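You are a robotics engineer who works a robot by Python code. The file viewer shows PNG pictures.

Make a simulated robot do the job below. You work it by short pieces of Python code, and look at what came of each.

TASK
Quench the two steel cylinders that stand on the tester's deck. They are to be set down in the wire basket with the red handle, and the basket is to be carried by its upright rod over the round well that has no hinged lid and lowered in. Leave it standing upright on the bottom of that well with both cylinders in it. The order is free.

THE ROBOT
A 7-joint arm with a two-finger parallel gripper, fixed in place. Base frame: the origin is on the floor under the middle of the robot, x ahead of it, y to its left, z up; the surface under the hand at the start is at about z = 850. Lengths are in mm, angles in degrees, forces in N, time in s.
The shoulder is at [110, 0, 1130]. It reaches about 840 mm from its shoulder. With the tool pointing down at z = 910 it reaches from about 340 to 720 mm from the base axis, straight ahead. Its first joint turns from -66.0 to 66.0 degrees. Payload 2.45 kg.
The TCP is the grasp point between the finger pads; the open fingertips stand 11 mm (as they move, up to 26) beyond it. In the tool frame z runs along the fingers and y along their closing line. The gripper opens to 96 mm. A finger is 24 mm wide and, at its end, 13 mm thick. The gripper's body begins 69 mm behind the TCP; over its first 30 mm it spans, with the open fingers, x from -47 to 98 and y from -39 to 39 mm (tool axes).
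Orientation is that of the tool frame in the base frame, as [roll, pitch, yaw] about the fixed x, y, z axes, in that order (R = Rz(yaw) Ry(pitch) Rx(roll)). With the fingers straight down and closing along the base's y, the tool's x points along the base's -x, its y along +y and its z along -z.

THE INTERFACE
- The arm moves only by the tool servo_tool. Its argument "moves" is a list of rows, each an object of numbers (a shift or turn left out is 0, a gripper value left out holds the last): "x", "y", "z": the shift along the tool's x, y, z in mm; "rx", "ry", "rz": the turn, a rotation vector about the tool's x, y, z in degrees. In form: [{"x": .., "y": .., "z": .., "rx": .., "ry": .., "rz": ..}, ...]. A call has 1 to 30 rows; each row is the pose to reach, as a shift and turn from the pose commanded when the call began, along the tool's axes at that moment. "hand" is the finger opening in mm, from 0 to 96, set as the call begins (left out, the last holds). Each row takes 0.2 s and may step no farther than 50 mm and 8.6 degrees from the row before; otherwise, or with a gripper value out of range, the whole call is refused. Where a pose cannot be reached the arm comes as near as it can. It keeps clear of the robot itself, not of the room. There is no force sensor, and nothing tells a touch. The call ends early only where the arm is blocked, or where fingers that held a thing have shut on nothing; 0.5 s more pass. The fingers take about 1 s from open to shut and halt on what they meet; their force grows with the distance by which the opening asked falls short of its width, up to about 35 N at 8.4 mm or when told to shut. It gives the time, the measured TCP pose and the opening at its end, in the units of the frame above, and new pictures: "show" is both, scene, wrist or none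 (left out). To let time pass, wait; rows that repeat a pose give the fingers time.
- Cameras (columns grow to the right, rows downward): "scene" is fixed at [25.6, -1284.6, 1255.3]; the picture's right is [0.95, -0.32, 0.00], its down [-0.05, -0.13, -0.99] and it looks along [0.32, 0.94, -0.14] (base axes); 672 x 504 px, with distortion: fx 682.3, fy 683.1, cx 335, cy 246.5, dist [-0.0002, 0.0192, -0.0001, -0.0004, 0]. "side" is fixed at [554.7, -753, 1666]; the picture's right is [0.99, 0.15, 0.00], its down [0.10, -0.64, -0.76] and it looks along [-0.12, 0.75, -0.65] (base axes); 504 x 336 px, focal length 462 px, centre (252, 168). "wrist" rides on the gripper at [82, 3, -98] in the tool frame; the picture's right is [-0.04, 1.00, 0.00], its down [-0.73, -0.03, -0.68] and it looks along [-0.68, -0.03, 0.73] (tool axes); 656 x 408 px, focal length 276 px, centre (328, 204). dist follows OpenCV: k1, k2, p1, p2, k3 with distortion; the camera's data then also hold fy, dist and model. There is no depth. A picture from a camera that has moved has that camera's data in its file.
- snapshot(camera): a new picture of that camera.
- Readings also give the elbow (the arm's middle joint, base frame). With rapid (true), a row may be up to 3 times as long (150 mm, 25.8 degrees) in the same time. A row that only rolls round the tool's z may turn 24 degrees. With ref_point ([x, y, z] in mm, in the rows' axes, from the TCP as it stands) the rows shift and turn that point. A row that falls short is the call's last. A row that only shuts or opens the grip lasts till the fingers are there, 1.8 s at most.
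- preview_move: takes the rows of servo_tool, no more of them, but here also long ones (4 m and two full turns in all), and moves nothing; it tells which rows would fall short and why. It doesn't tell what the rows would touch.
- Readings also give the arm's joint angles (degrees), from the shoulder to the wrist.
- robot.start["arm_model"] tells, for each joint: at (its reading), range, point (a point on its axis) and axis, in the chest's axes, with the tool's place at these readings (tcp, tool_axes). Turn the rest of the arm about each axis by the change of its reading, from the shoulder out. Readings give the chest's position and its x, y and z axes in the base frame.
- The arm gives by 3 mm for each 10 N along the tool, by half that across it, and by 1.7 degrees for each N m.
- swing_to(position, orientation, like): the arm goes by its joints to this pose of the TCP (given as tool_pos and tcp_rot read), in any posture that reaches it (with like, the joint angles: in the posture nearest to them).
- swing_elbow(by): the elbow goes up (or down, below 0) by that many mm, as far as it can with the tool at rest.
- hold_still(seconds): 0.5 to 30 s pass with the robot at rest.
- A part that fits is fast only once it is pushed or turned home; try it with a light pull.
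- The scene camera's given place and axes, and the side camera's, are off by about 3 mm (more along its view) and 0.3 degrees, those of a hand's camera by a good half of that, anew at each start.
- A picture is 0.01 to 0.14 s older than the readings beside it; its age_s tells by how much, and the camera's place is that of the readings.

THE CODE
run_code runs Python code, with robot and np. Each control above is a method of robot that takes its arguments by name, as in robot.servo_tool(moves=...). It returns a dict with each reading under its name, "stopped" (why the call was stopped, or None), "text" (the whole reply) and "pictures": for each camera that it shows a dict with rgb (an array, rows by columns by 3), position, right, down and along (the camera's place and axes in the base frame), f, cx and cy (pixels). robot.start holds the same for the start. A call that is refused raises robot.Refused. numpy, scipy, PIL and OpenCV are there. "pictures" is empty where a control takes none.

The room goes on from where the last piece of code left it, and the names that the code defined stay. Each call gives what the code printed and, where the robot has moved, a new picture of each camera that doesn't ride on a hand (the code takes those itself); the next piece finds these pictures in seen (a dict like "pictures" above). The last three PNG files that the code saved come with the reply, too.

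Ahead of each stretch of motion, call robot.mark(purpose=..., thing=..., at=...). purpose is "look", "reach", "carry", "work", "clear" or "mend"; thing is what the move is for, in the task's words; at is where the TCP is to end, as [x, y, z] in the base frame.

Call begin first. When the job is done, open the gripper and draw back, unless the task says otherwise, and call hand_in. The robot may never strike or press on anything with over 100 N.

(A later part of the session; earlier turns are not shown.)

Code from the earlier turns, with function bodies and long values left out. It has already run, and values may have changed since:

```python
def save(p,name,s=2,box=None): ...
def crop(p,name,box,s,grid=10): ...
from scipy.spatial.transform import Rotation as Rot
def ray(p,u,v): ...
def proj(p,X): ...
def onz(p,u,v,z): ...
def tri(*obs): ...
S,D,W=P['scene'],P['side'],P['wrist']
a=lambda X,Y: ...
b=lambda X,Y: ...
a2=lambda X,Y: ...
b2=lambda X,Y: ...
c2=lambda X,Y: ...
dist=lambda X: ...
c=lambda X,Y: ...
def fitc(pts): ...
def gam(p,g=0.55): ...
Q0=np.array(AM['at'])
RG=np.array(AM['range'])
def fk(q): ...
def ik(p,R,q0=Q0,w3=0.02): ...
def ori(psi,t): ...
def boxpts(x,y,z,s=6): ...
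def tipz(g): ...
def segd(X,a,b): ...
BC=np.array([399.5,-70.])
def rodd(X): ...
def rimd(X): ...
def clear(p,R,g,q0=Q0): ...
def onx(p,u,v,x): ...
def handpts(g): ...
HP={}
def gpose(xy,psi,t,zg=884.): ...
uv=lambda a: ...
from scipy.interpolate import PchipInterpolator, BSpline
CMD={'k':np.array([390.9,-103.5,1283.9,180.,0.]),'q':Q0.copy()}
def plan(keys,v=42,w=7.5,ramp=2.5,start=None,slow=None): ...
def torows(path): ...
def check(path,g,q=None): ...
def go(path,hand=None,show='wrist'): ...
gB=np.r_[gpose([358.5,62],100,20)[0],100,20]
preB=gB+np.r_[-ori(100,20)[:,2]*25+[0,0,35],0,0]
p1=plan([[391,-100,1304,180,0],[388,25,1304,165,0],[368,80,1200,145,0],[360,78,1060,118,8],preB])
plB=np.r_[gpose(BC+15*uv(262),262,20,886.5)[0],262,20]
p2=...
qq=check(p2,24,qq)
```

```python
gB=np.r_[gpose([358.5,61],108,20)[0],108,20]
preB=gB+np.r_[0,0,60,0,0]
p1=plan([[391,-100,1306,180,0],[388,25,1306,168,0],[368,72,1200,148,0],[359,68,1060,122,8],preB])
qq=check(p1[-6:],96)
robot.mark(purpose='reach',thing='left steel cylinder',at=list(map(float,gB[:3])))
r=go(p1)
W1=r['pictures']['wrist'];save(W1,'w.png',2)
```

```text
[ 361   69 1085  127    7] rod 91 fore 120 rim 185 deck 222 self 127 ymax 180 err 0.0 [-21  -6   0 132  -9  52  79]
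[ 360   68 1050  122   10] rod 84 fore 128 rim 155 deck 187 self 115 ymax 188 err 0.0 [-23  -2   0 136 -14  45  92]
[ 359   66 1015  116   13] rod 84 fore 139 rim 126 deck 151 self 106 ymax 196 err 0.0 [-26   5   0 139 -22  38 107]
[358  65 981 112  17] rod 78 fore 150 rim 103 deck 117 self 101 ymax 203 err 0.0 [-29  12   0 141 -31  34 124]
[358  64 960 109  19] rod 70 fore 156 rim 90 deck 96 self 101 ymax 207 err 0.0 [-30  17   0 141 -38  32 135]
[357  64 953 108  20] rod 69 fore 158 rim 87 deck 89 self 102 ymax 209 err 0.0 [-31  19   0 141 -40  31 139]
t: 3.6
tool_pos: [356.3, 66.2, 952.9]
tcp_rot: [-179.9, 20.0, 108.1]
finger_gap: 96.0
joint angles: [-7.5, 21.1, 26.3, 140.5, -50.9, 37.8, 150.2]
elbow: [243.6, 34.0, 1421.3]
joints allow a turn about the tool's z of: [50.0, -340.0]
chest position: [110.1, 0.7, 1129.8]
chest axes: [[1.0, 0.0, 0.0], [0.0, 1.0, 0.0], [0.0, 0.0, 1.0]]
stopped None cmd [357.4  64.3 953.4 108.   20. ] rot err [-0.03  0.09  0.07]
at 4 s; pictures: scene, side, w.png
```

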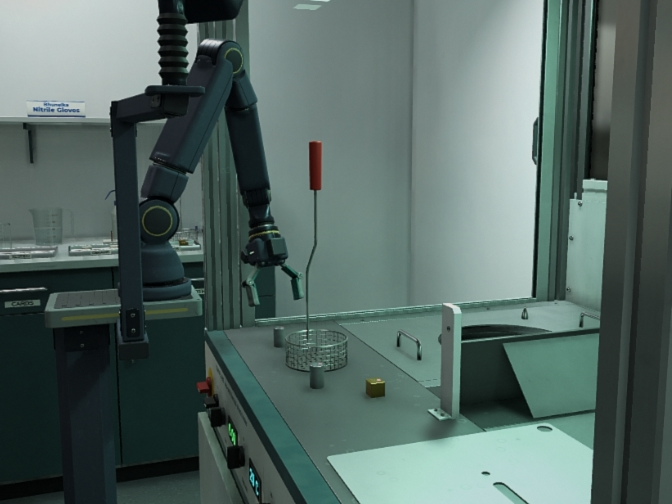

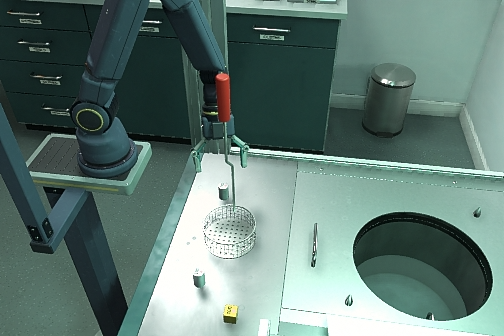

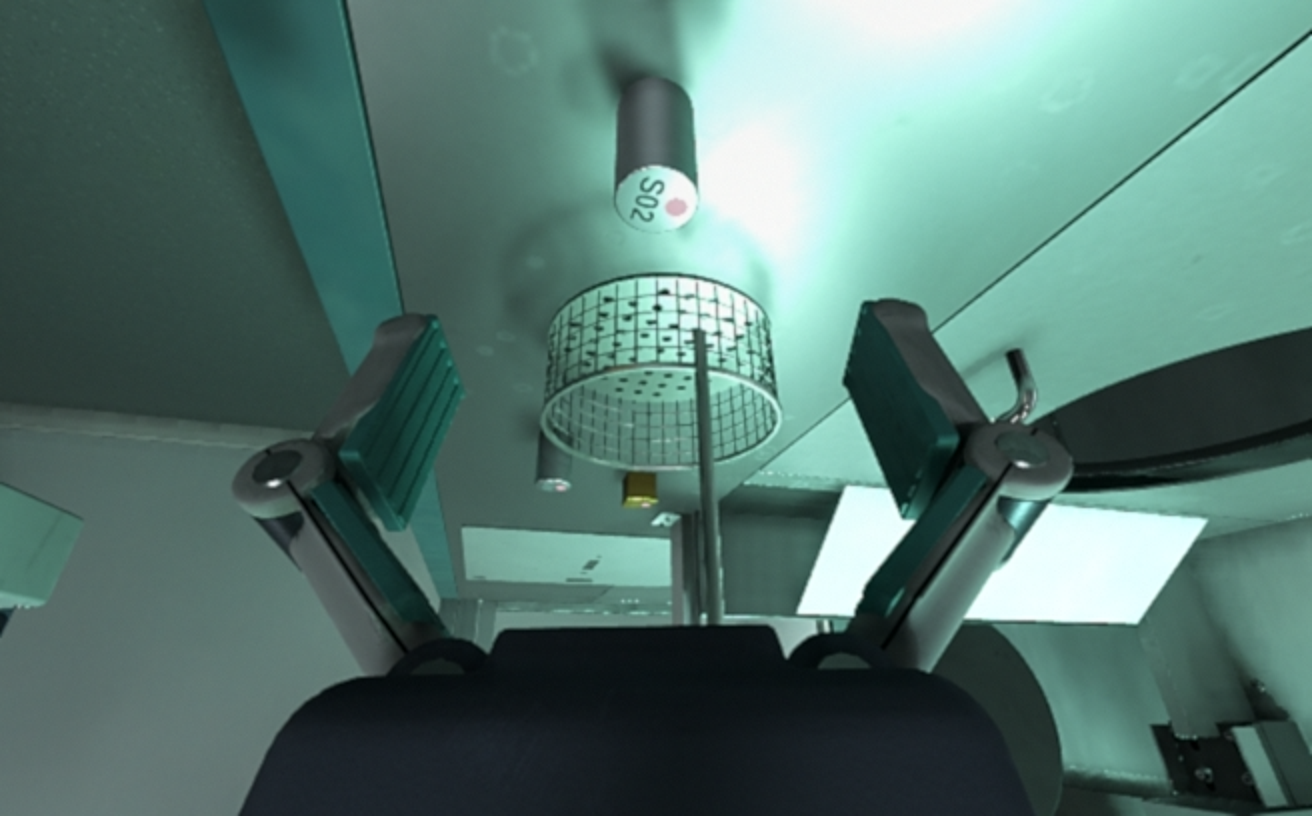

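```python
print(W1['position'])
print('B top',onz(W1,657/2,199/2,889),onz(W1,657/2,199/2,890),tri(a(172,250),b(372,110),(W1,657/2,199/2)),tri(b(372,110),(W1,657/2,199/2)))
print('B foot near edge',onz(W1,652/2,76/2,850))
print('A top',tri(a(511,583),b(199,715),(W1,554/2,485/2)))
rimp=[(541,420),(560,389),(610,368),(660,364),(720,371),(765,392),(781,418),(760,447),(690,467),(620,466),(565,447)]
for z in(898,900,902): print(z,fitc([onz(W1,u/2,v/2,z) for u,v in rimp]))
print('rod foot',tri(a(426,358),b2(379,1130),(W1,700/2,332/2)))
def jac(q):
    t,R,_=fk(q);J=np.zeros((6,7))
    for i in range(7):
        d=q.copy();d[i]+=.01;t2,R2,_=fk(d);J[:,i]=np.r_[t2-t,200*Rot.from_matrix(R2@R.T).as_rotvec()]/.01
    return t,R,J
def sim(path,q,k0,Wt=np.ones(7)):
    q=np.array(q,float);out=[]
    for k in path:
        for f in(.25,.5,.75,1,1):
            kk=k0+(k-k0)*f;t,R,J=jac(q);e=np.r_[kk[:3]-t,200*Rot.from_matrix(ori(*kk[3:])@R.T).as_rotvec()]
            Jw=J*Wt;q=np.clip(q+Wt*(Jw.T@np.linalg.solve(Jw@Jw.T+1e-4*np.eye(6),e)),RG[:,0],RG[:,1])
        out.append(q.copy());k0=k
    return np.array(out)
print(sim(p1,Q0,np.array([390.9,-103.5,1283.9,180.,0.]))[-1].round(1))
print(fk(CMD['q'])[0],fk(CMD['q'])[2][3])
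crop(W1,'a.png',(250,20,410,260),5)
```

```text
[ 323.1  171.3 1016.5]
B top [356.40550483  61.13559092 889.        ] [356.14428519  61.9996255  890.        ] (array([358.2,  61.4, 889.1]), [4.6, 3.6, 1.8]) (array([356.1,  63.3, 891.4]), [0.3, 0.3])
B foot near edge [352.03089662  72.24055653 850.        ]
A top (array([ 359.3, -199.1,  888.2]), [3.8, 2.5, 1.9])
898 (array([396.1, -68.3,  59. ]), np.float64(1.5))
900 (array([394.9, -64.3,  58. ]), np.float64(1.5))
902 (array([393.7, -60.2,  57. ]), np.float64(1.5))
rod foot (array([398.5, -11.3, 879.1]), [3.8, 3.2, 1.7])
[ -6.3  21.   27.1 140.5 -51.4  38.  150.2]
[355.77368735  66.18335327 952.28734375] [ 246.53607923   31.08221942 1421.67950808]
at 4 s; pictures: a.png
```

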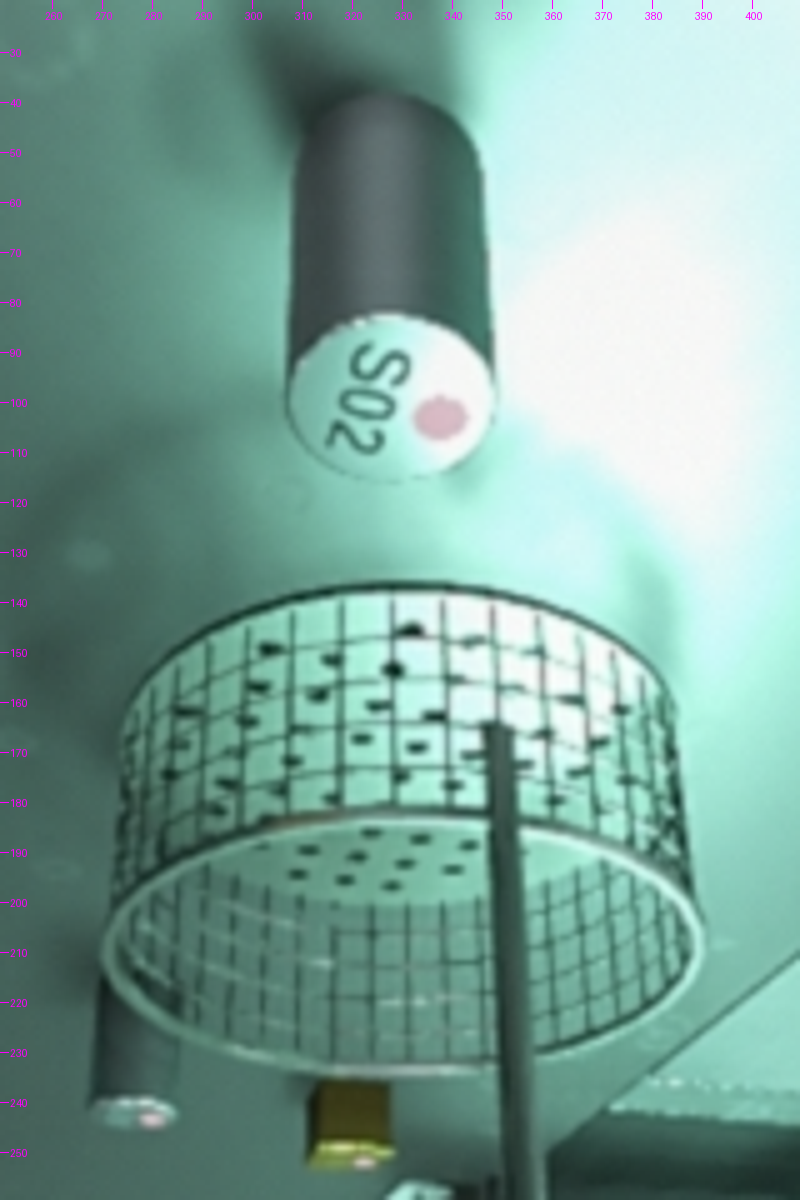

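```python
BC=np.array([397.5,-70.5])
def check(path,g,q=None,k0=None,pr=True):
    Qs=sim(path,CMD['q'] if q is None else q,CMD['k'] if k0 is None else k0)
    if g not in HP: HP[g]=handpts(g)
    for k,q in zip(path,Qs):
        t,R,J=fk(q);X=HP[g]@R.T+t;F=np.linspace(J[4],J[5],25)
        sh=min((segd(X,(110,0,1000),(110,0,1130))-62).min(),(segd(X,J[1],J[3])-45).min(),(segd(X,(110,0,1000),(110,0,1001))-85).min())
        if pr: print(k.round().astype(int),'rod',round(rodd(X).min()),'fore',round(rodd(F).min()-40),'rim',round(rimd(X).min()),'deck',round(X[:,2].min()-850),'self',round(sh),'ymax',round(X[:,1].max()),'err',round(np.linalg.norm(t-k[:3]),1),q.round().astype(int),J[3].round())
    return Qs[-1]
gB=np.r_[gpose([357.6,59.3],108,20)[0],108,20]
pg=plan([gB],v=16);qq=check(pg,44)
plB=np.r_[gpose(BC+15*uv(258),258,20,886.5)[0],258,20]
p2=plan([gB+[0,0,50,0,0],[345,55,1020,127,6],[320,-10,1045,165,-2],[308,-85,1045,195,-3],[332,-150,1020,232,6],[385,-135,975,256,19],plB+[-3,-15,62,0,0]],start=gB)
qq=check(p2,24,qq,gB);print(len(p2))
qq=check(plan([plB],start=p2[-1],v=20),34,qq,p2[-1])
```

```text
[357  64 951 108  20] rod 63 fore 135 rim 69 deck 74 self 129 ymax 209 err 0.0 [ -7  21  26 141 -52  37 151] [ 248.   31. 1421.]
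[357  64 943 108  20] rod 62 fore 134 rim 66 deck 66 self 130 ymax 208 err 0.0 [ -8  23  25 141 -54  36 153] [ 256.   34. 1417.]
[357  64 930 108  20] rod 62 fore 131 rim 62 deck 53 self 131 ymax 208 err 0.0 [-10  26  23 141 -58  35 157] [ 268.   40. 1409.]
[357  63 917 108  20] rod 61 fore 129 rim 61 deck 40 self 130 ymax 208 err 0.0 [-12  28  21 141 -62  33 162] [ 281.   47. 1401.]
[357  63 904 108  20] rod 61 fore 128 rim 60 deck 27 self 130 ymax 207 err 0.0 [-14  31  19 141 -66  32 166] [ 292.   54. 1392.]
[357  63 896 108  20] rod 61 fore 127 rim 60 deck 19 self 130 ymax 207 err 0.0 [-15  33  18 141 -69  31 169] [ 298.   58. 1387.]
[357  63 893 108  20] rod 61 fore 127 rim 60 deck 16 self 130 ymax 207 err 0.0 [-15  33  17 141 -70  31 170] [ 300.   60. 1385.]
[356  63 902 108  20] rod 60 fore 128 rim 58 deck 24 self 130 ymax 207 err 0.0 [-14  31  18 141 -67  32 167] [ 293.   55. 1391.]
[356  62 927 109  19] rod 61 fore 128 rim 59 deck 49 self 129 ymax 205 err 0.0 [-10  26  22 142 -60  33 157] [ 269.   38. 1409.]
[353  60 963 113  16] rod 62 fore 130 rim 71 deck 84 self 124 ymax 196 err 0.0 [ -1  16  29 143 -47  33 138] [ 224.   16. 1432.]
[350  58 988 119  12] rod 65 fore 126 rim 87 deck 111 self 121 ymax 183 err 0.0 [  9   9  35 143 -32  33 114] [ 183.    5. 1445.]
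[ 346   52 1006  126    8] rod 64 fore 112 rim 98 deck 129 self 118 ymax 166 err 0.0 [ 17   3  37 144 -18  33  89] [ 150.    6. 1451.]
[ 341   43 1019  133    6] rod 62 fore 96 rim 105 deck 142 self 116 ymax 146 err 0.0 [ 20  -2  35 144  -7  35  67] [ 128.   11. 1453.]
[ 337   33 1028  140    3] rod 60 fore 81 rim 109 deck 151 self 94 ymax 124 err 0.0 [ 22  -4  31 144  -1  38  50] [ 115.   14. 1453.]
[ 332   21 1033  147    2] rod 57 fore 67 rim 112 deck 157 self 73 ymax 100 err 0.0 [ 22  -6  27 143   3  40  36] [ 107.   16. 1453.]
[ 327    7 1038  154    0] rod 48 fore 55 rim 114 deck 162 self 56 ymax 75 err 0.0 [ 23  -7  24 143   4  43  23] [ 103.   16. 1453.]
[ 323   -7 1041  162   -1] rod 39 fore 44 rim 116 deck 165 self 45 ymax 49 err 0.0 [ 24  -7  20 143   4  45  12] [ 101.   15. 1453.]
[ 319  -22 1044  169   -2] rod 31 fore 35 rim 117 deck 167 self 44 ymax 21 err 0.0 [ 25  -7  17 143   3  46   1] [ 100.   14. 1453.]
[ 315  -39 1045  177   -2] rod 27 fore 28 rim 118 deck 169 self 43 ymax 1 err 0.0 [ 26  -7  14 142   2  47 -10] [ 101.   13. 1453.]
[ 313  -57 1045  184   -3] rod 27 fore 25 rim 118 deck 168 self 45 ymax -16 err 0.0 [ 27  -7  11 142   1  47 -20] [ 103.   10. 1453.]
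[ 312  -74 1043  192   -2] rod 28 fore 26 rim 117 deck 167 self 58 ymax -29 err 0.0 [ 28  -6   8 142   0  46 -31] [ 107.    7. 1453.]
[ 313  -90 1041  199   -1] rod 32 fore 30 rim 115 deck 164 self 78 ymax -42 err 0.0 [ 29  -5   6 141  -1  45 -42] [ 112.    3. 1453.]
[ 316 -104 1037  206    0] rod 37 fore 37 rim 111 deck 161 self 102 ymax -56 err 0.0 [ 30  -3   3 141   0  43 -54] [ 119.   -2. 1453.]
[ 320 -118 1032  214    2] rod 43 fore 45 rim 108 deck 156 self 126 ymax -70 err 0.0 [ 31  -1   1 140   2  41 -66] [ 127.   -9. 1453.]
[ 326 -129 1027  221    3] rod 48 fore 54 rim 103 deck 150 self 135 ymax -83 err 0.0 [ 33   1  -1 139   5  40 -79] [ 138.  -18. 1452.]
[ 333 -138 1020  228    6] rod 51 fore 63 rim 97 deck 143 self 145 ymax -94 err 0.0 [ 35   4  -2 137   9  39 -92] [ 151.  -29. 1449.]
[ 342 -143 1012  235    8] rod 53 fore 71 rim 89 deck 135 self 156 ymax -101 err 0.0 [  37    8   -2  135   14   39 -104] [ 166.  -42. 1446.]
[ 354 -144 1002  242   11] rod 51 fore 75 rim 78 deck 124 self 165 ymax -106 err 0.0 [  39   12    0  133   18   39 -115] [ 182.  -58. 1440.]
[ 368 -139  989  248   15] rod 46 fore 74 rim 63 deck 111 self 171 ymax -107 err 0.0 [  41   16    3  130   21   40 -124] [ 199.  -76. 1431.]
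[ 382 -127  974  254   18] rod 39 fore 68 rim 45 deck 96 self 176 ymax -101 err 0.0 [  42   21    5  128   24   40 -130] [ 217.  -92. 1421.]
[ 389 -110  962  257   20] rod 29 fore 58 rim 33 deck 83 self 175 ymax -85 err 0.0 [  41   24    8  128   25   39 -133] [ 229.  -99. 1414.]
[ 391 -104  958  258   20] rod 24 fore 53 rim 32 deck 79 self 174 ymax -78 err 0.0 [  41   24    8  128   25   38 -133] [ 232.  -99. 1412.]
25
[ 391 -103  954  258   20] rod 24 fore 52 rim 28 deck 76 self 173 ymax -77 err 0.0 [  41   25    8  129   26   37 -133] [ 234. -101. 1411.]
[ 391 -100  944  258   20] rod 25 fore 50 rim 20 deck 66 self 172 ymax -74 err 0.0 [  41   27    9  129   26   35 -134] [ 241. -107. 1406.]
[392 -96 927 258  20] rod 31 fore 48 rim 14 deck 49 self 170 ymax -70 err 0.0 [  41   30   10  129   28   31 -135] [ 252. -116. 1397.]
[393 -92 910 258  20] rod 39 fore 46 rim 13 deck 32 self 169 ymax -66 err 0.0 [  41   33   11  130   29   28 -136] [ 262. -125. 1386.]
[394 -89 899 258  20] rod 43 fore 45 rim 11 deck 21 self 168 ymax -63 err 0.0 [  41   35   11  130   29   26 -137] [ 269. -131. 1379.]
[394 -89 896 258  20] rod 43 fore 45 rim 9 deck 18 self 168 ymax -63 err 0.0 [  41   35   12  130   30   25 -137] [ 271. -133. 1377.]
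at 4 s; pictures: none, as the robot has not moved
```

```python
r=go(pg,hand=44);W2=r['pictures']['wrist'];save(W2,'w0.png',1.5)
ok=r['stopped'] is None and np.linalg.norm(np.array(r['tool_pos'])-gB[:3])<4
if ok:
    r=go([gB],hand=0);W3=r['pictures']['wrist'];save(W3,'w.png',2)
```

```text
t: 5.4
tool_pos: [356.3, 61.1, 892.0]
tcp_rot: [-179.8, 20.0, 108.1]
finger_gap: 44.1
joint angles: [-14.2, 33.9, 18.2, 140.5, -70.5, 31.6, 170.4]
elbow: [300.2, 58.3, 1381.6]
joints allow a turn about the tool's z of: [80.0, -350.0]
chest position: [110.1, 0.7, 1129.8]
chest axes: [[1.0, 0.0, 0.0], [0.0, 1.0, 0.0], [0.0, 0.0, 1.0]]
stopped None cmd [356.5  62.6 893.4 108.   20. ] rot err [-0.06  0.18  0.03]
t: 6.5
tool_pos: [356.2, 61.1, 892.0]
tcp_rot: [-179.8, 20.0, 108.1]
finger_gap: 24.7
joint angles: [-14.2, 33.9, 18.2, 140.5, -70.5, 31.6, 170.4]
elbow: [300.2, 58.3, 1381.6]
joints allow a turn about the tool's z of: [80.0, -350.0]
chest position: [110.1, 0.7, 1129.8]
chest axes: [[1.0, 0.0, 0.0], [0.0, 1.0, 0.0], [0.0, 0.0, 1.0]]
stopped None cmd [356.5  62.6 893.4 108.   20. ] rot err [-0.06  0.18  0.03]
at 7 s; pictures: scene, side, w0.png, w.png
```

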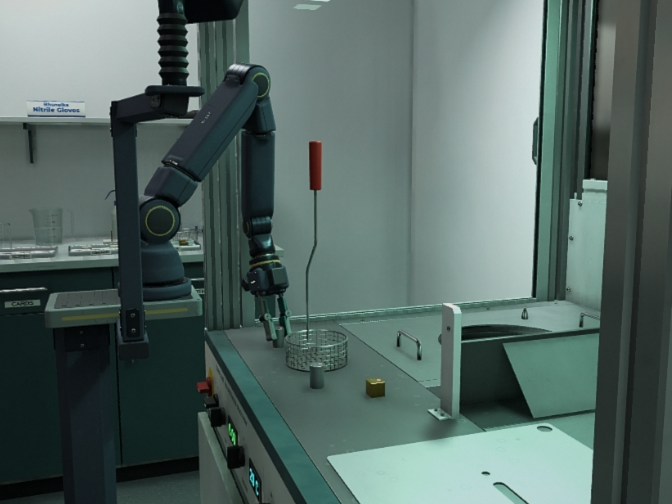

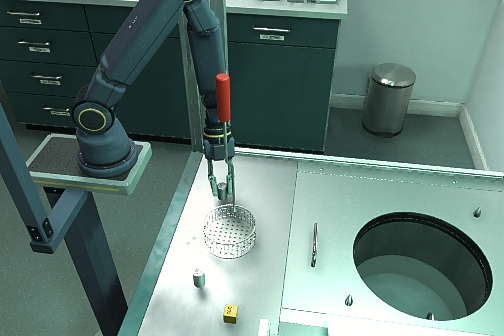

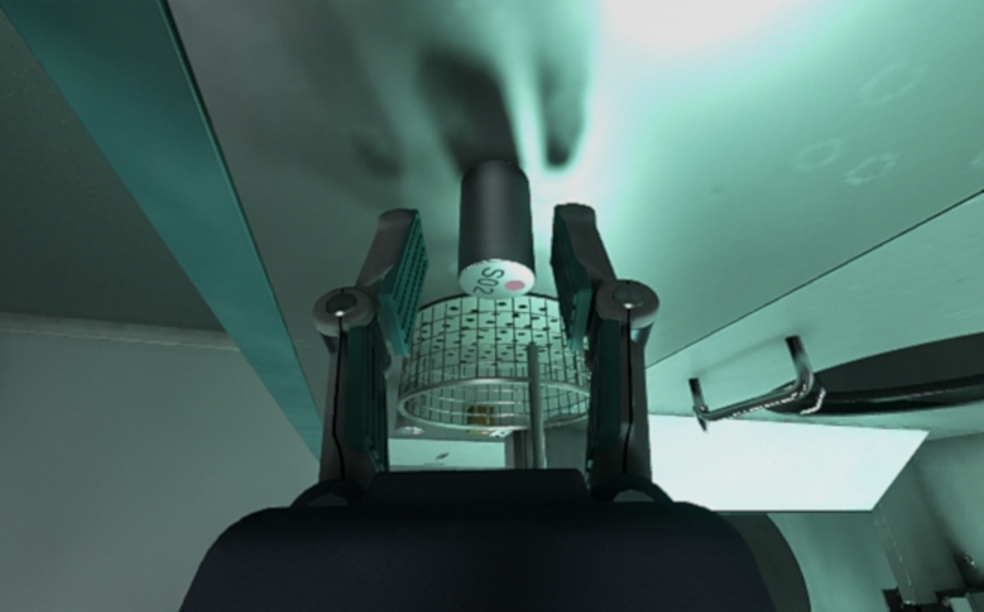

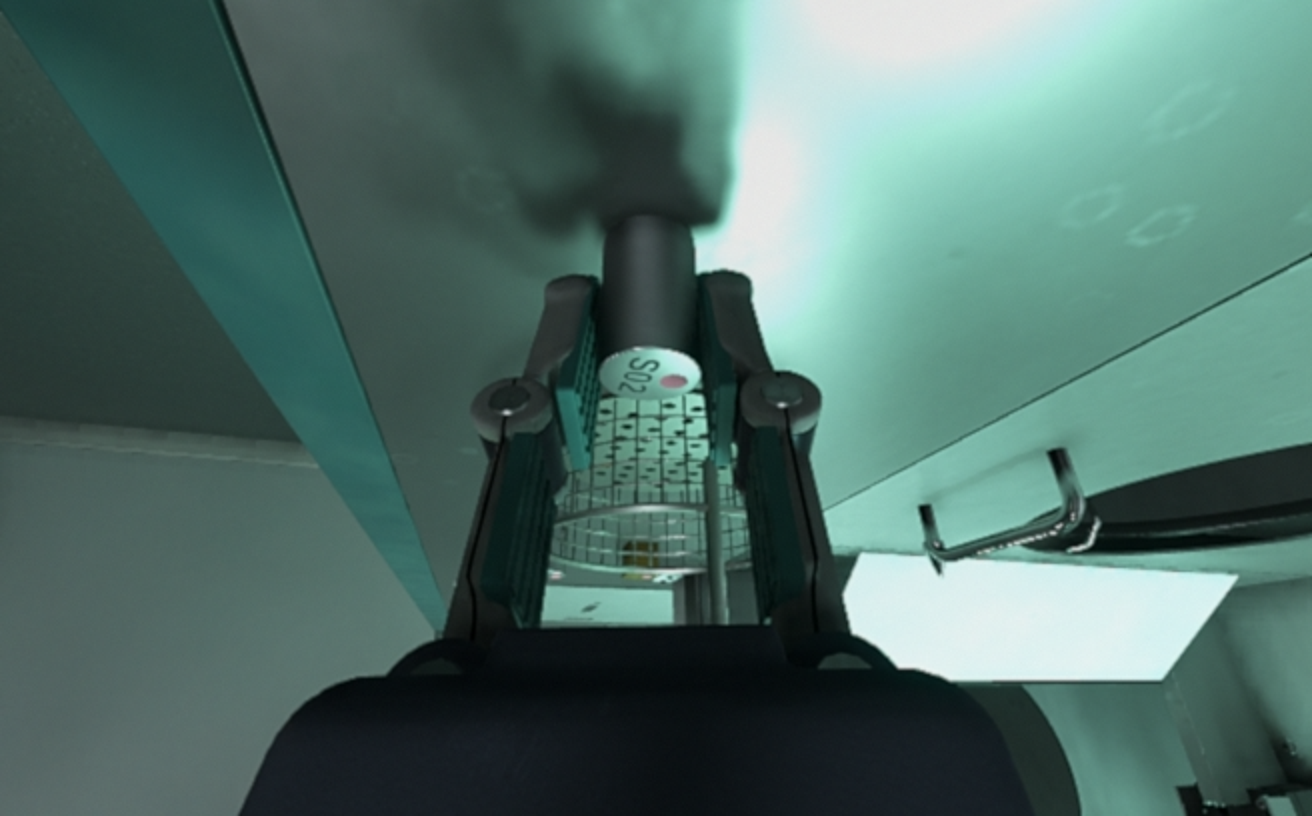

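```python
plB=np.r_[gpose(BC+16*uv(258),258,20,886.5)[0],258,20]
p2=plan([gB+[0,0,50,0,0],[345,55,1020,127,6],[320,-10,1045,165,-2],[307,-85,1045,195,-3],[332,-150,1020,232,6],[385,-135,975,256,19],plB+[-3,-14,62,0,0]],v=34,w=6.8)
print(len(p2));pv=robot.preview_move(moves=torows(p2))['text'];print(pv)
if pv.startswith('every row'):
    robot.mark(purpose='carry',thing='left steel cylinder',at=list(map(float,plB[:3])))
    r=go(p2);W4=r['pictures']['wrist'];save(W4,'w.png',2)
```

```text
28
every row is in reach
t: 12.5
tool_pos: [391.1, -101.6, 958.4]
tcp_rot: [-179.9, 20.1, -101.7]
finger_gap: 24.7
joint angles: [42.2, 24.5, 10.1, 128.6, 24.7, 37.2, -132.0]
elbow: [232.2, -101.5, 1414.3]
joints allow a turn about the tool's z of: [340.0, -60.0]
chest position: [110.1, 0.7, 1129.8]
chest axes: [[1.0, 0.0, 0.0], [0.0, 1.0, 0.0], [0.0, 0.0, 1.0]]
stopped None cmd [ 390.5 -103.5  957.9  258.    20. ] rot err [ 0.08 -0.11  0.27]
at 13 s; pictures: scene, side, w.png
```

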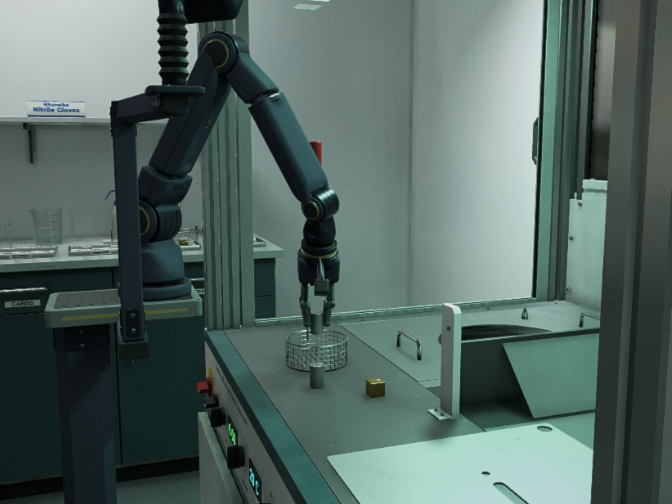

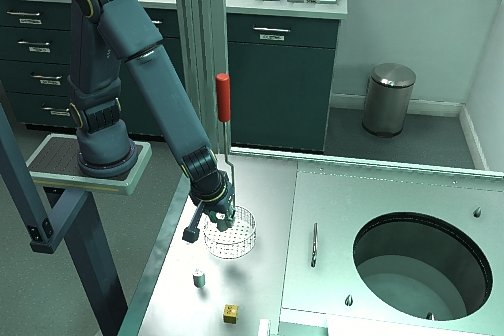

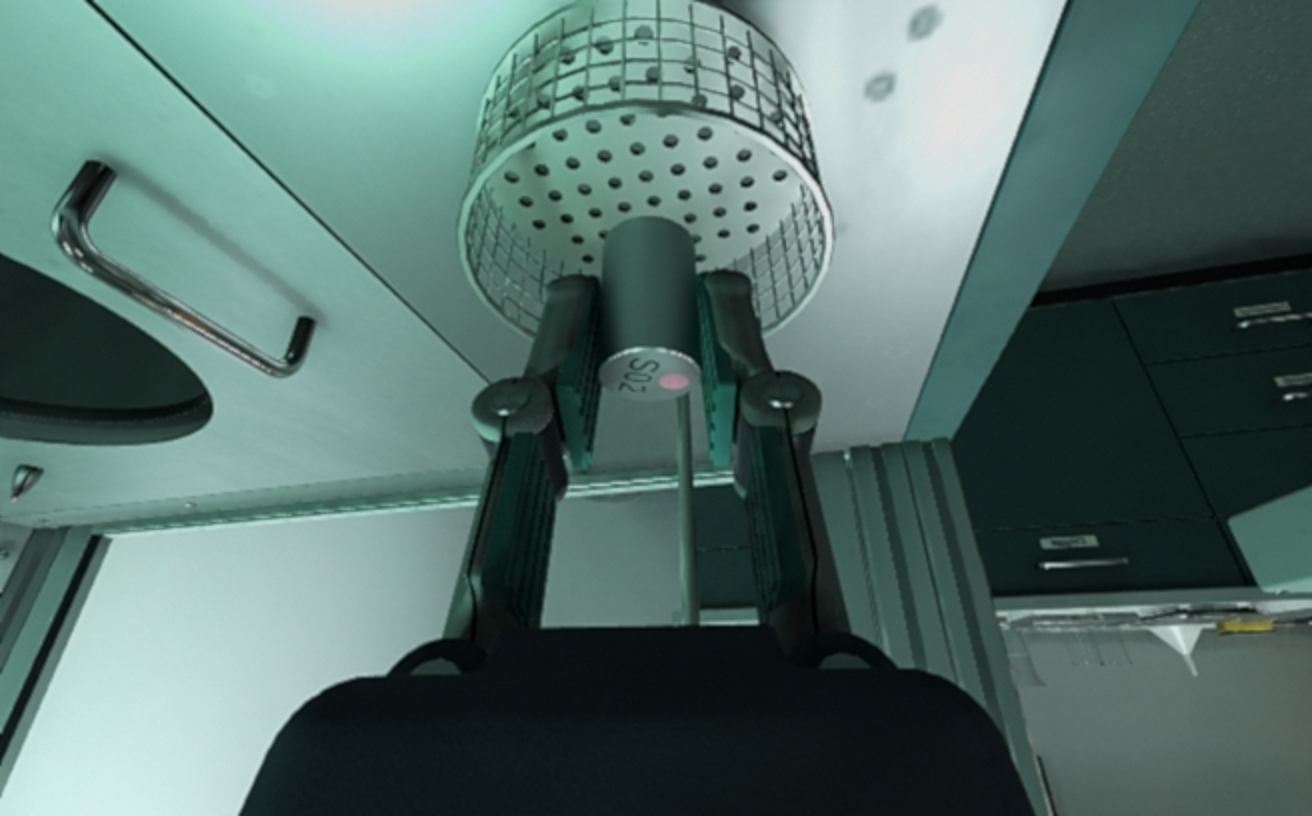

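```python
rimp4=[(462,235),(480,178),(530,132),(600,108),(660,104),(730,120),(790,162),(828,230),(815,285),(775,327),(480,290),(525,333)]
for z in(896,898,900,902): print(z,fitc([onz(W4,u/2,v/2,z) for u,v in rimp4]))
print('held top at grasp',onz(W3,650/2,371/2,889),onz(W3,650/2,371/2,890),onz(W3,647/2,216/2,850))
print('held top now',onz(W4,650/2,371/2,890+66.4))
crop(W4,'a.png',(210,0,440,210),5)
crop(W2,'b.png',(250,90,410,300),5)
```

```text
896 (array([401.6, -69.8,  59.3]), np.float64(1.1))
898 (array([401. , -72. ,  58.3]), np.float64(1.1))
900 (array([400.4, -74.2,  57.4]), np.float64(1.1))
902 (array([399.8, -76.4,  56.5]), np.float64(1.1))
held top at grasp [354.63952355  60.2033992  889.        ] [354.19564249  61.80128728 890.        ] [351.23422697  70.49944908 850.        ]
held top now [ 391.72613392 -104.12869691  956.4       ]
at 13 s; pictures: a.png, b.png
```

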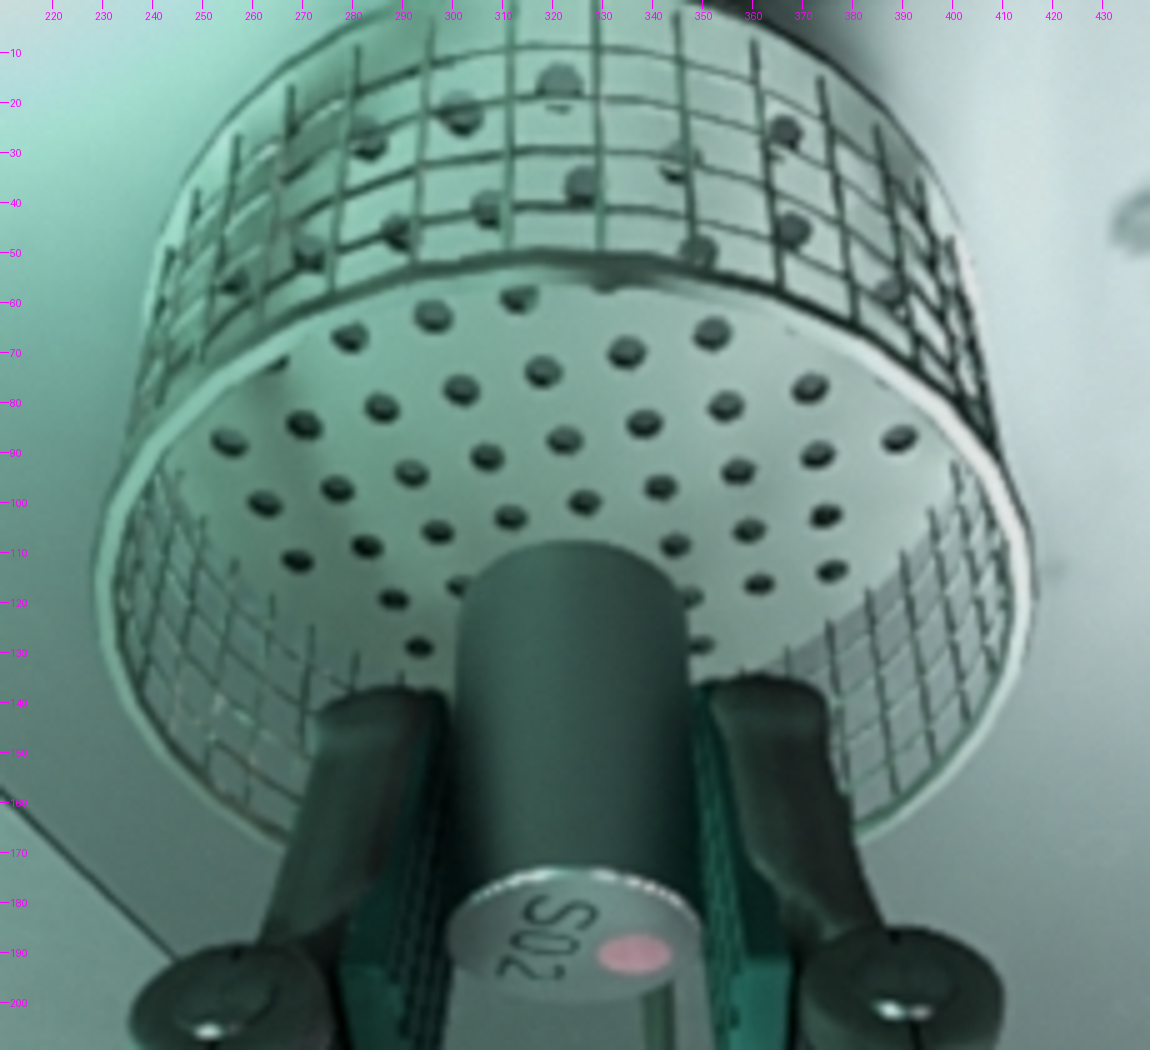

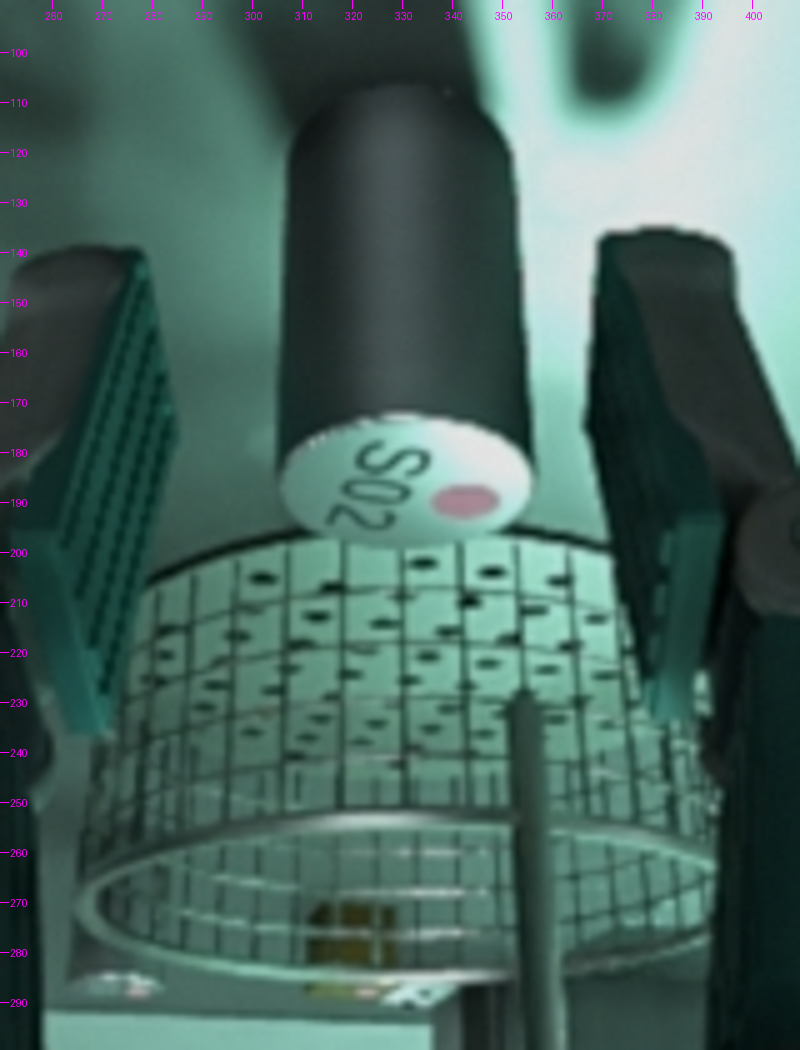

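```python
BC=np.array([399.,-70.5])
plB=np.array([395.5,-89,894.7,258,20])
pd=plan([plB+[0,0,22,0,0],plB],v=18,slow=lambda C:1+1.5*np.clip((910-C[:,2])/10,0,1))
r=go(pd);W5=r['pictures']['wrist'];save(W5,'w.png',2)
s=robot.snapshot(camera='scene')['pictures']['scene'];crop(gam(s,.7),'a.png',(260,300,400,410),8)
```

```text
t: 14.2
tool_pos: [396.0, -90.8, 896.2]
tcp_rot: [-180.0, 20.0, -101.8]
finger_gap: 24.7
joint angles: [42.6, 35.8, 13.1, 129.3, 27.6, 25.0, -135.5]
elbow: [270.7, -136.7, 1374.6]
joints allow a turn about the tool's z of: [350.0, -70.0]
chest position: [110.1, 0.7, 1129.8]
chest axes: [[1.0, 0.0, 0.0], [0.0, 1.0, 0.0], [0.0, 0.0, 1.0]]
stopped None cmd [395.5 -89.  894.7 258.   20. ] rot err [ 0.  -0.   0.2]
at 14 s; pictures: scene, side, w.png, a.png
```

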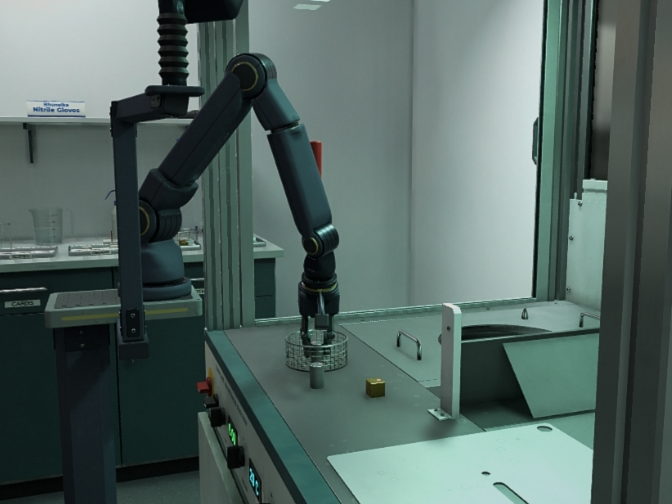

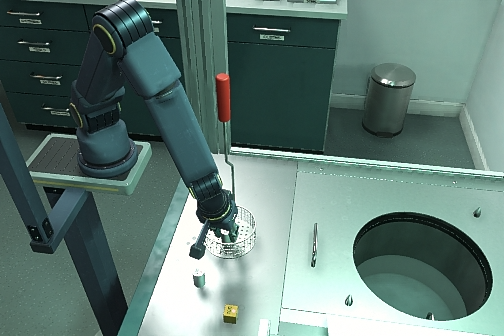

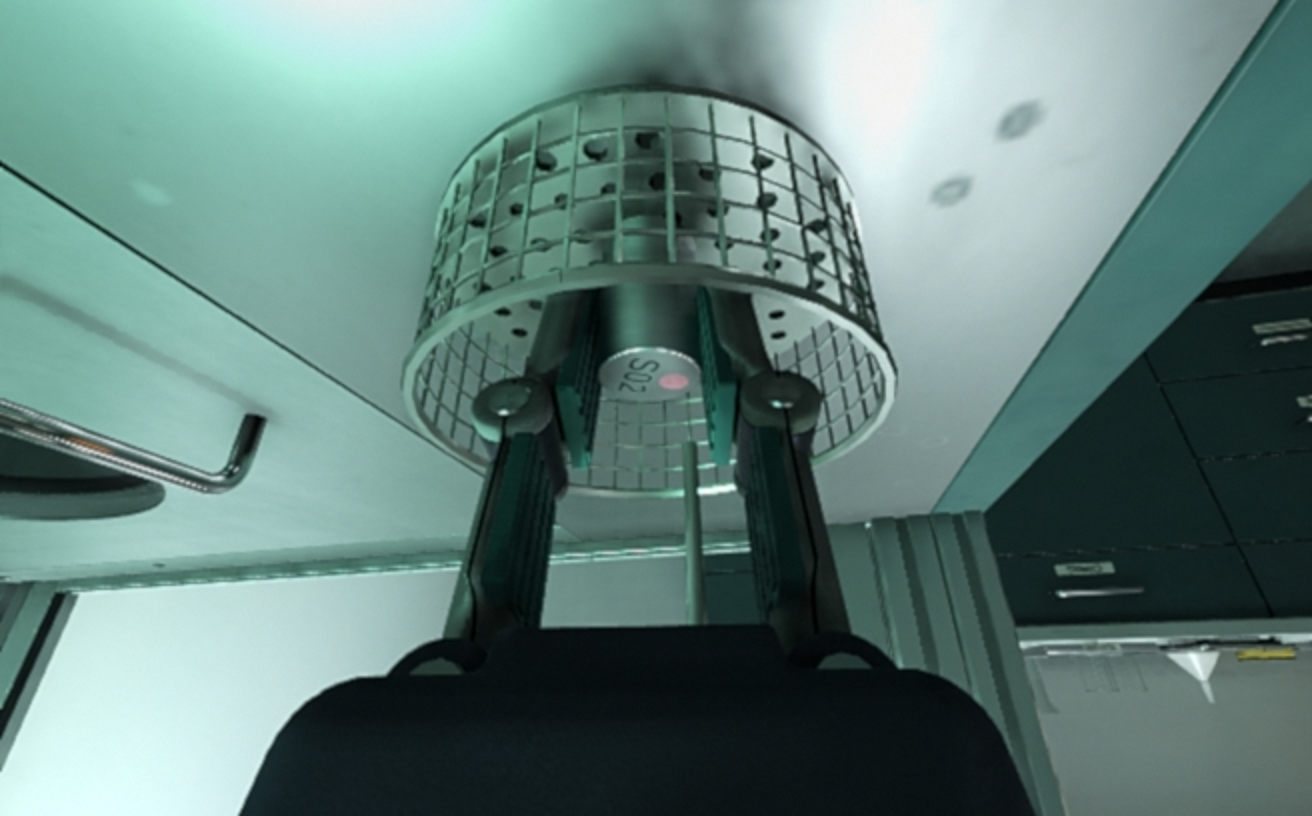

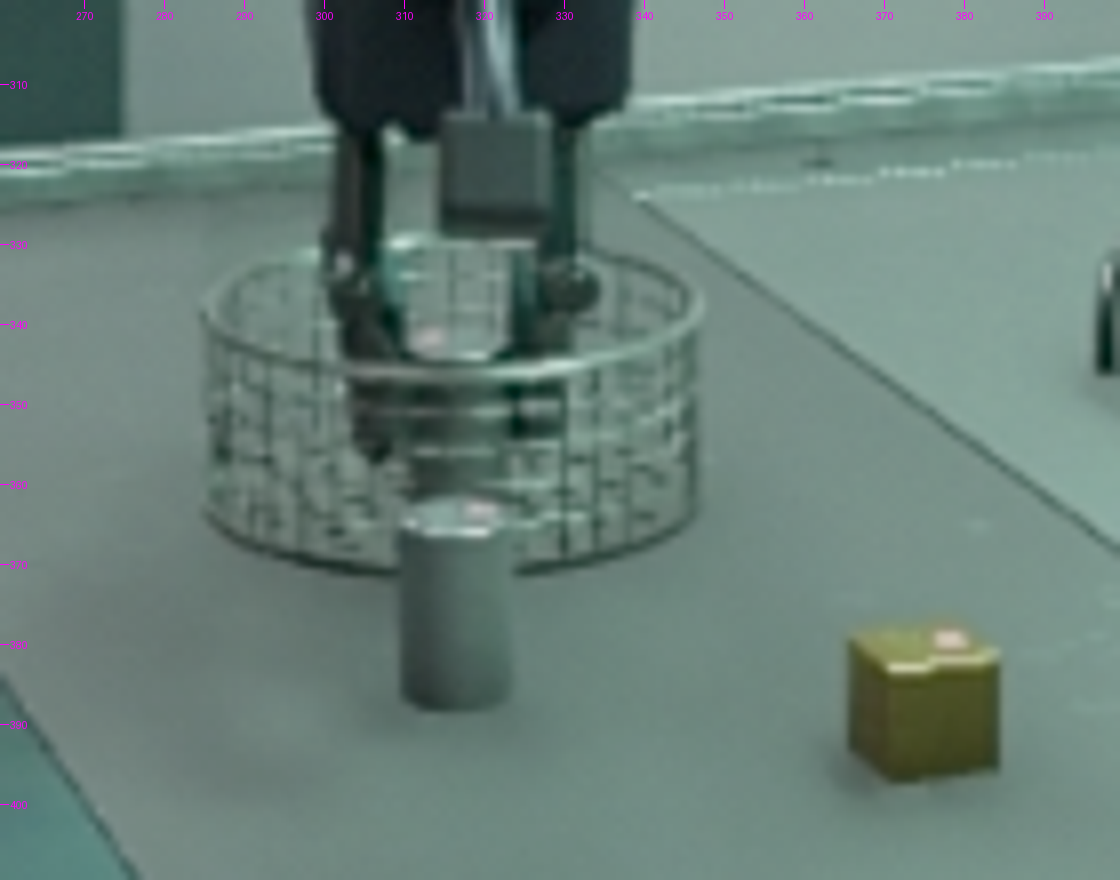

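```python
gA=np.r_[gpose([359,-200],260,27)[0],260,27]
preA=gA+[0,0,52,0,0]
p3=plan([plB+[-2,-8,55,0,0],[378,-150,962,259,24],preA],v=32)
qq=check(p3,38)
qq=check(plan([gA],start=preA,v=20),40,qq,preA)
plA=np.r_[gpose(BC-15*uv(262),262,27,886.5)[0],262,27]
p4=plan([gA+[0,0,68,0,0],[385,-130,962,261,27],plA+[-2,-14,56,0,0]],start=gA,v=32)
qq=check(p4,24,qq,gA)
qq=check(plan([plA+[0,0,38,0,0],plA],start=p4[-1],v=18),36,qq,p4[-1])
print(clear(plB[:3]+[0,-2,0],ori(258,20),38))
```

```text
[395 -90 901 258  20] rod 43 fore 47 rim 11 deck 23 self 169 ymax -64 err 0.0 [  42   35   13  129   27   26 -135] [ 267. -133. 1379.]
[394 -94 918 258  20] rod 35 fore 48 rim 12 deck 40 self 170 ymax -68 err 0.0 [  42   32   12  129   26   29 -134] [ 256. -124. 1390.]
[ 391 -105  943  258   21] rod 32 fore 59 rim 16 deck 66 self 174 ymax -79 err 0.0 [  44   27   11  128   25   35 -134] [ 239. -115. 1403.]
[ 384 -129  957  259   22] rod 53 fore 85 rim 29 deck 79 self 179 ymax -103 err 0.0 [  48   27   10  125   24   41 -137] [ 227. -121. 1406.]
[ 375 -157  956  259   24] rod 83 fore 112 rim 38 deck 78 self 185 ymax -130 err 0.0 [  52   29    9  122   23   45 -141] [ 224. -139. 1399.]
[ 366 -183  951  260   26] rod 112 fore 136 rim 48 deck 73 self 194 ymax -156 err 0.0 [  55   32    8  118   22   49 -145] [ 223. -157. 1389.]
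[ 360 -199  947  260   27] rod 131 fore 150 rim 59 deck 69 self 199 ymax -172 err 0.0 [  57   34    7  116   21   50 -147] [ 222. -168. 1382.]
[ 358 -204  945  260   27] rod 137 fore 154 rim 63 deck 67 self 200 ymax -177 err 0.0 [  58   35    7  115   21   51 -148] [ 222. -172. 1380.]
[ 358 -204  942  260   27] rod 138 fore 155 rim 62 deck 64 self 200 ymax -177 err 0.0 [  58   35    7  115   21   51 -148] [ 223. -174. 1378.]
[ 358 -204  933  260   27] rod 141 fore 156 rim 59 deck 55 self 199 ymax -177 err 0.0 [  58   36    7  115   21   49 -149] [ 226. -179. 1373.]
[ 358 -204  919  260   27] rod 147 fore 157 rim 56 deck 41 self 199 ymax -177 err 0.0 [  58   39    7  115   21   47 -149] [ 230. -187. 1365.]
[ 358 -204  905  260   27] rod 154 fore 159 rim 56 deck 27 self 198 ymax -177 err 0.0 [  58   41    7  115   21   45 -150] [ 235. -195. 1356.]
[ 358 -204  896  260   27] rod 158 fore 161 rim 56 deck 18 self 198 ymax -177 err 0.0 [  58   42    7  115   22   44 -151] [ 237. -199. 1350.]
[ 358 -204  893  260   27] rod 159 fore 161 rim 56 deck 15 self 198 ymax -177 err 0.0 [  58   43    7  114   22   44 -151] [ 238. -201. 1348.]
[ 358 -204  899  260   27] rod 156 fore 160 rim 56 deck 20 self 198 ymax -178 err 0.0 [  58   42    7  115   21   45 -150] [ 237. -198. 1352.]
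[ 359 -203  916  260   27] rod 147 fore 157 rim 54 deck 38 self 198 ymax -177 err 0.0 [  58   39    7  115   21   47 -149] [ 231. -188. 1363.]
[ 361 -196  942  260   27] rod 129 fore 149 rim 53 deck 64 self 198 ymax -170 err 0.0 [  57   35    7  116   21   50 -147] [ 224. -170. 1380.]
[ 368 -176  960  260   27] rod 104 fore 133 rim 50 deck 82 self 196 ymax -150 err 0.0 [  55   31    8  118   22   51 -145] [ 221. -152. 1393.]
[ 378 -149  961  261   27] rod 77 fore 113 rim 38 deck 83 self 189 ymax -123 err 0.0 [  53   29   10  121   24   48 -143] [ 224. -141. 1397.]
[ 386 -122  959  261   27] rod 52 fore 92 rim 29 deck 80 self 183 ymax -96 err 0.0 [  50   29   12  124   25   45 -141] [ 229. -132. 1400.]
[393 -96 955 262  27] rod 30 fore 69 rim 33 deck 77 self 178 ymax -70 err 0.0 [  47   28   13  126   27   42 -139] [ 235. -125. 1401.]
[397 -80 952 262  27] rod 17 fore 54 rim 38 deck 74 self 176 ymax -54 err 0.0 [  45   28   14  127   28   40 -138] [ 239. -120. 1401.]
[398 -74 951 262  27] rod 12 fore 49 rim 39 deck 73 self 176 ymax -48 err 0.0 [  45   28   15  128   29   40 -138] [ 240. -119. 1401.]
[399 -72 949 262  27] rod 12 fore 48 rim 33 deck 71 self 175 ymax -46 err 0.0 [  45   29   15  128   29   39 -138] [ 242. -120. 1399.]
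[399 -67 940 262  27] rod 13 fore 44 rim 28 deck 62 self 174 ymax -41 err 0.0 [  44   30   15  128   29   37 -138] [ 248. -124. 1395.]
[400 -63 924 262  27] rod 20 fore 42 rim 15 deck 47 self 172 ymax -36 err 0.0 [  44   33   16  129   30   34 -139] [ 258. -132. 1386.]
[400 -61 909 262  27] rod 25 fore 43 rim 12 deck 31 self 172 ymax -34 err 0.0 [  44   36   17  128   31   31 -141] [ 267. -141. 1375.]
[400 -60 899 262  27] rod 25 fore 45 rim 11 deck 21 self 172 ymax -34 err 0.0 [  44   38   17  128   31   29 -141] [ 272. -147. 1368.]
[400 -60 895 262  27] rod 25 fore 45 rim 11 deck 18 self 172 ymax -34 err 0.0 [  44   39   17  128   31   29 -142] [ 274. -149. 1365.]
{'rod': 45, 'fore': 38, 'rim': 5, 'deck': 17, 'self': 170, 'err': np.float64(0.0), 'q': array([  31.,   35.,    0.,  129.,   42.,   29., -148.])}
at 14 s; pictures: none, as the robot has not moved
```

```python
gA=np.r_[gpose([359,-200],260,30)[0],260,30]
preA=gA+[0,0,48,0,0]
robot.mark(purpose='clear',thing='left steel cylinder',at=list(map(float,plB[:3])))
r=go([plB],hand=36);W6=r['pictures']['wrist'];save(W6,'w0.png',1.5)
p3=plan([plB+[-2,-8,55,0,0],[378,-150,962,259,25],preA],v=32)
print(robot.preview_move(moves=torows(p3))['text'])
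robot.mark(purpose='reach',thing='right steel cylinder',at=list(map(float,gA[:3])))
r=go(p3);W7=r['pictures']['wrist'];save(W7,'w.png',2)
```

```text
t: 14.9
tool_pos: [396.2, -89.4, 895.0]
tcp_rot: [-179.9, 20.1, -101.9]
finger_gap: 36.1
joint angles: [42.5, 35.8, 13.2, 129.4, 27.6, 24.9, -135.4]
elbow: [270.6, -135.8, 1375.4]
joints allow a turn about the tool's z of: [350.0, -70.0]
chest position: [110.1, 0.7, 1129.8]
chest axes: [[1.0, 0.0, 0.0], [0.0, 1.0, 0.0], [0.0, 0.0, 1.0]]
stopped None cmd [395.5 -89.  894.7 258.   20. ] rot err [ 0.08 -0.11  0.07]
every row is in reach
t: 16.9
tool_pos: [359.0, -206.4, 940.4]
tcp_rot: [-179.9, 29.7, -99.8]
finger_gap: 36.1
joint angles: [54.4, 36.6, 1.2, 113.4, 25.5, 54.3, -153.0]
elbow: [237.2, -173.2, 1375.1]
joints allow a turn about the tool's z of: [360.0, -20.0]
chest position: [110.1, 0.7, 1129.8]
chest axes: [[1.0, 0.0, 0.0], [0.0, 1.0, 0.0], [0.0, 0.0, 1.0]]
stopped None cmd [ 358.1 -204.9  940.7  260.    30. ] rot err [-0.31 -0.03  0.15]
at 17 s; pictures: scene, side, w0.png, w.png
```

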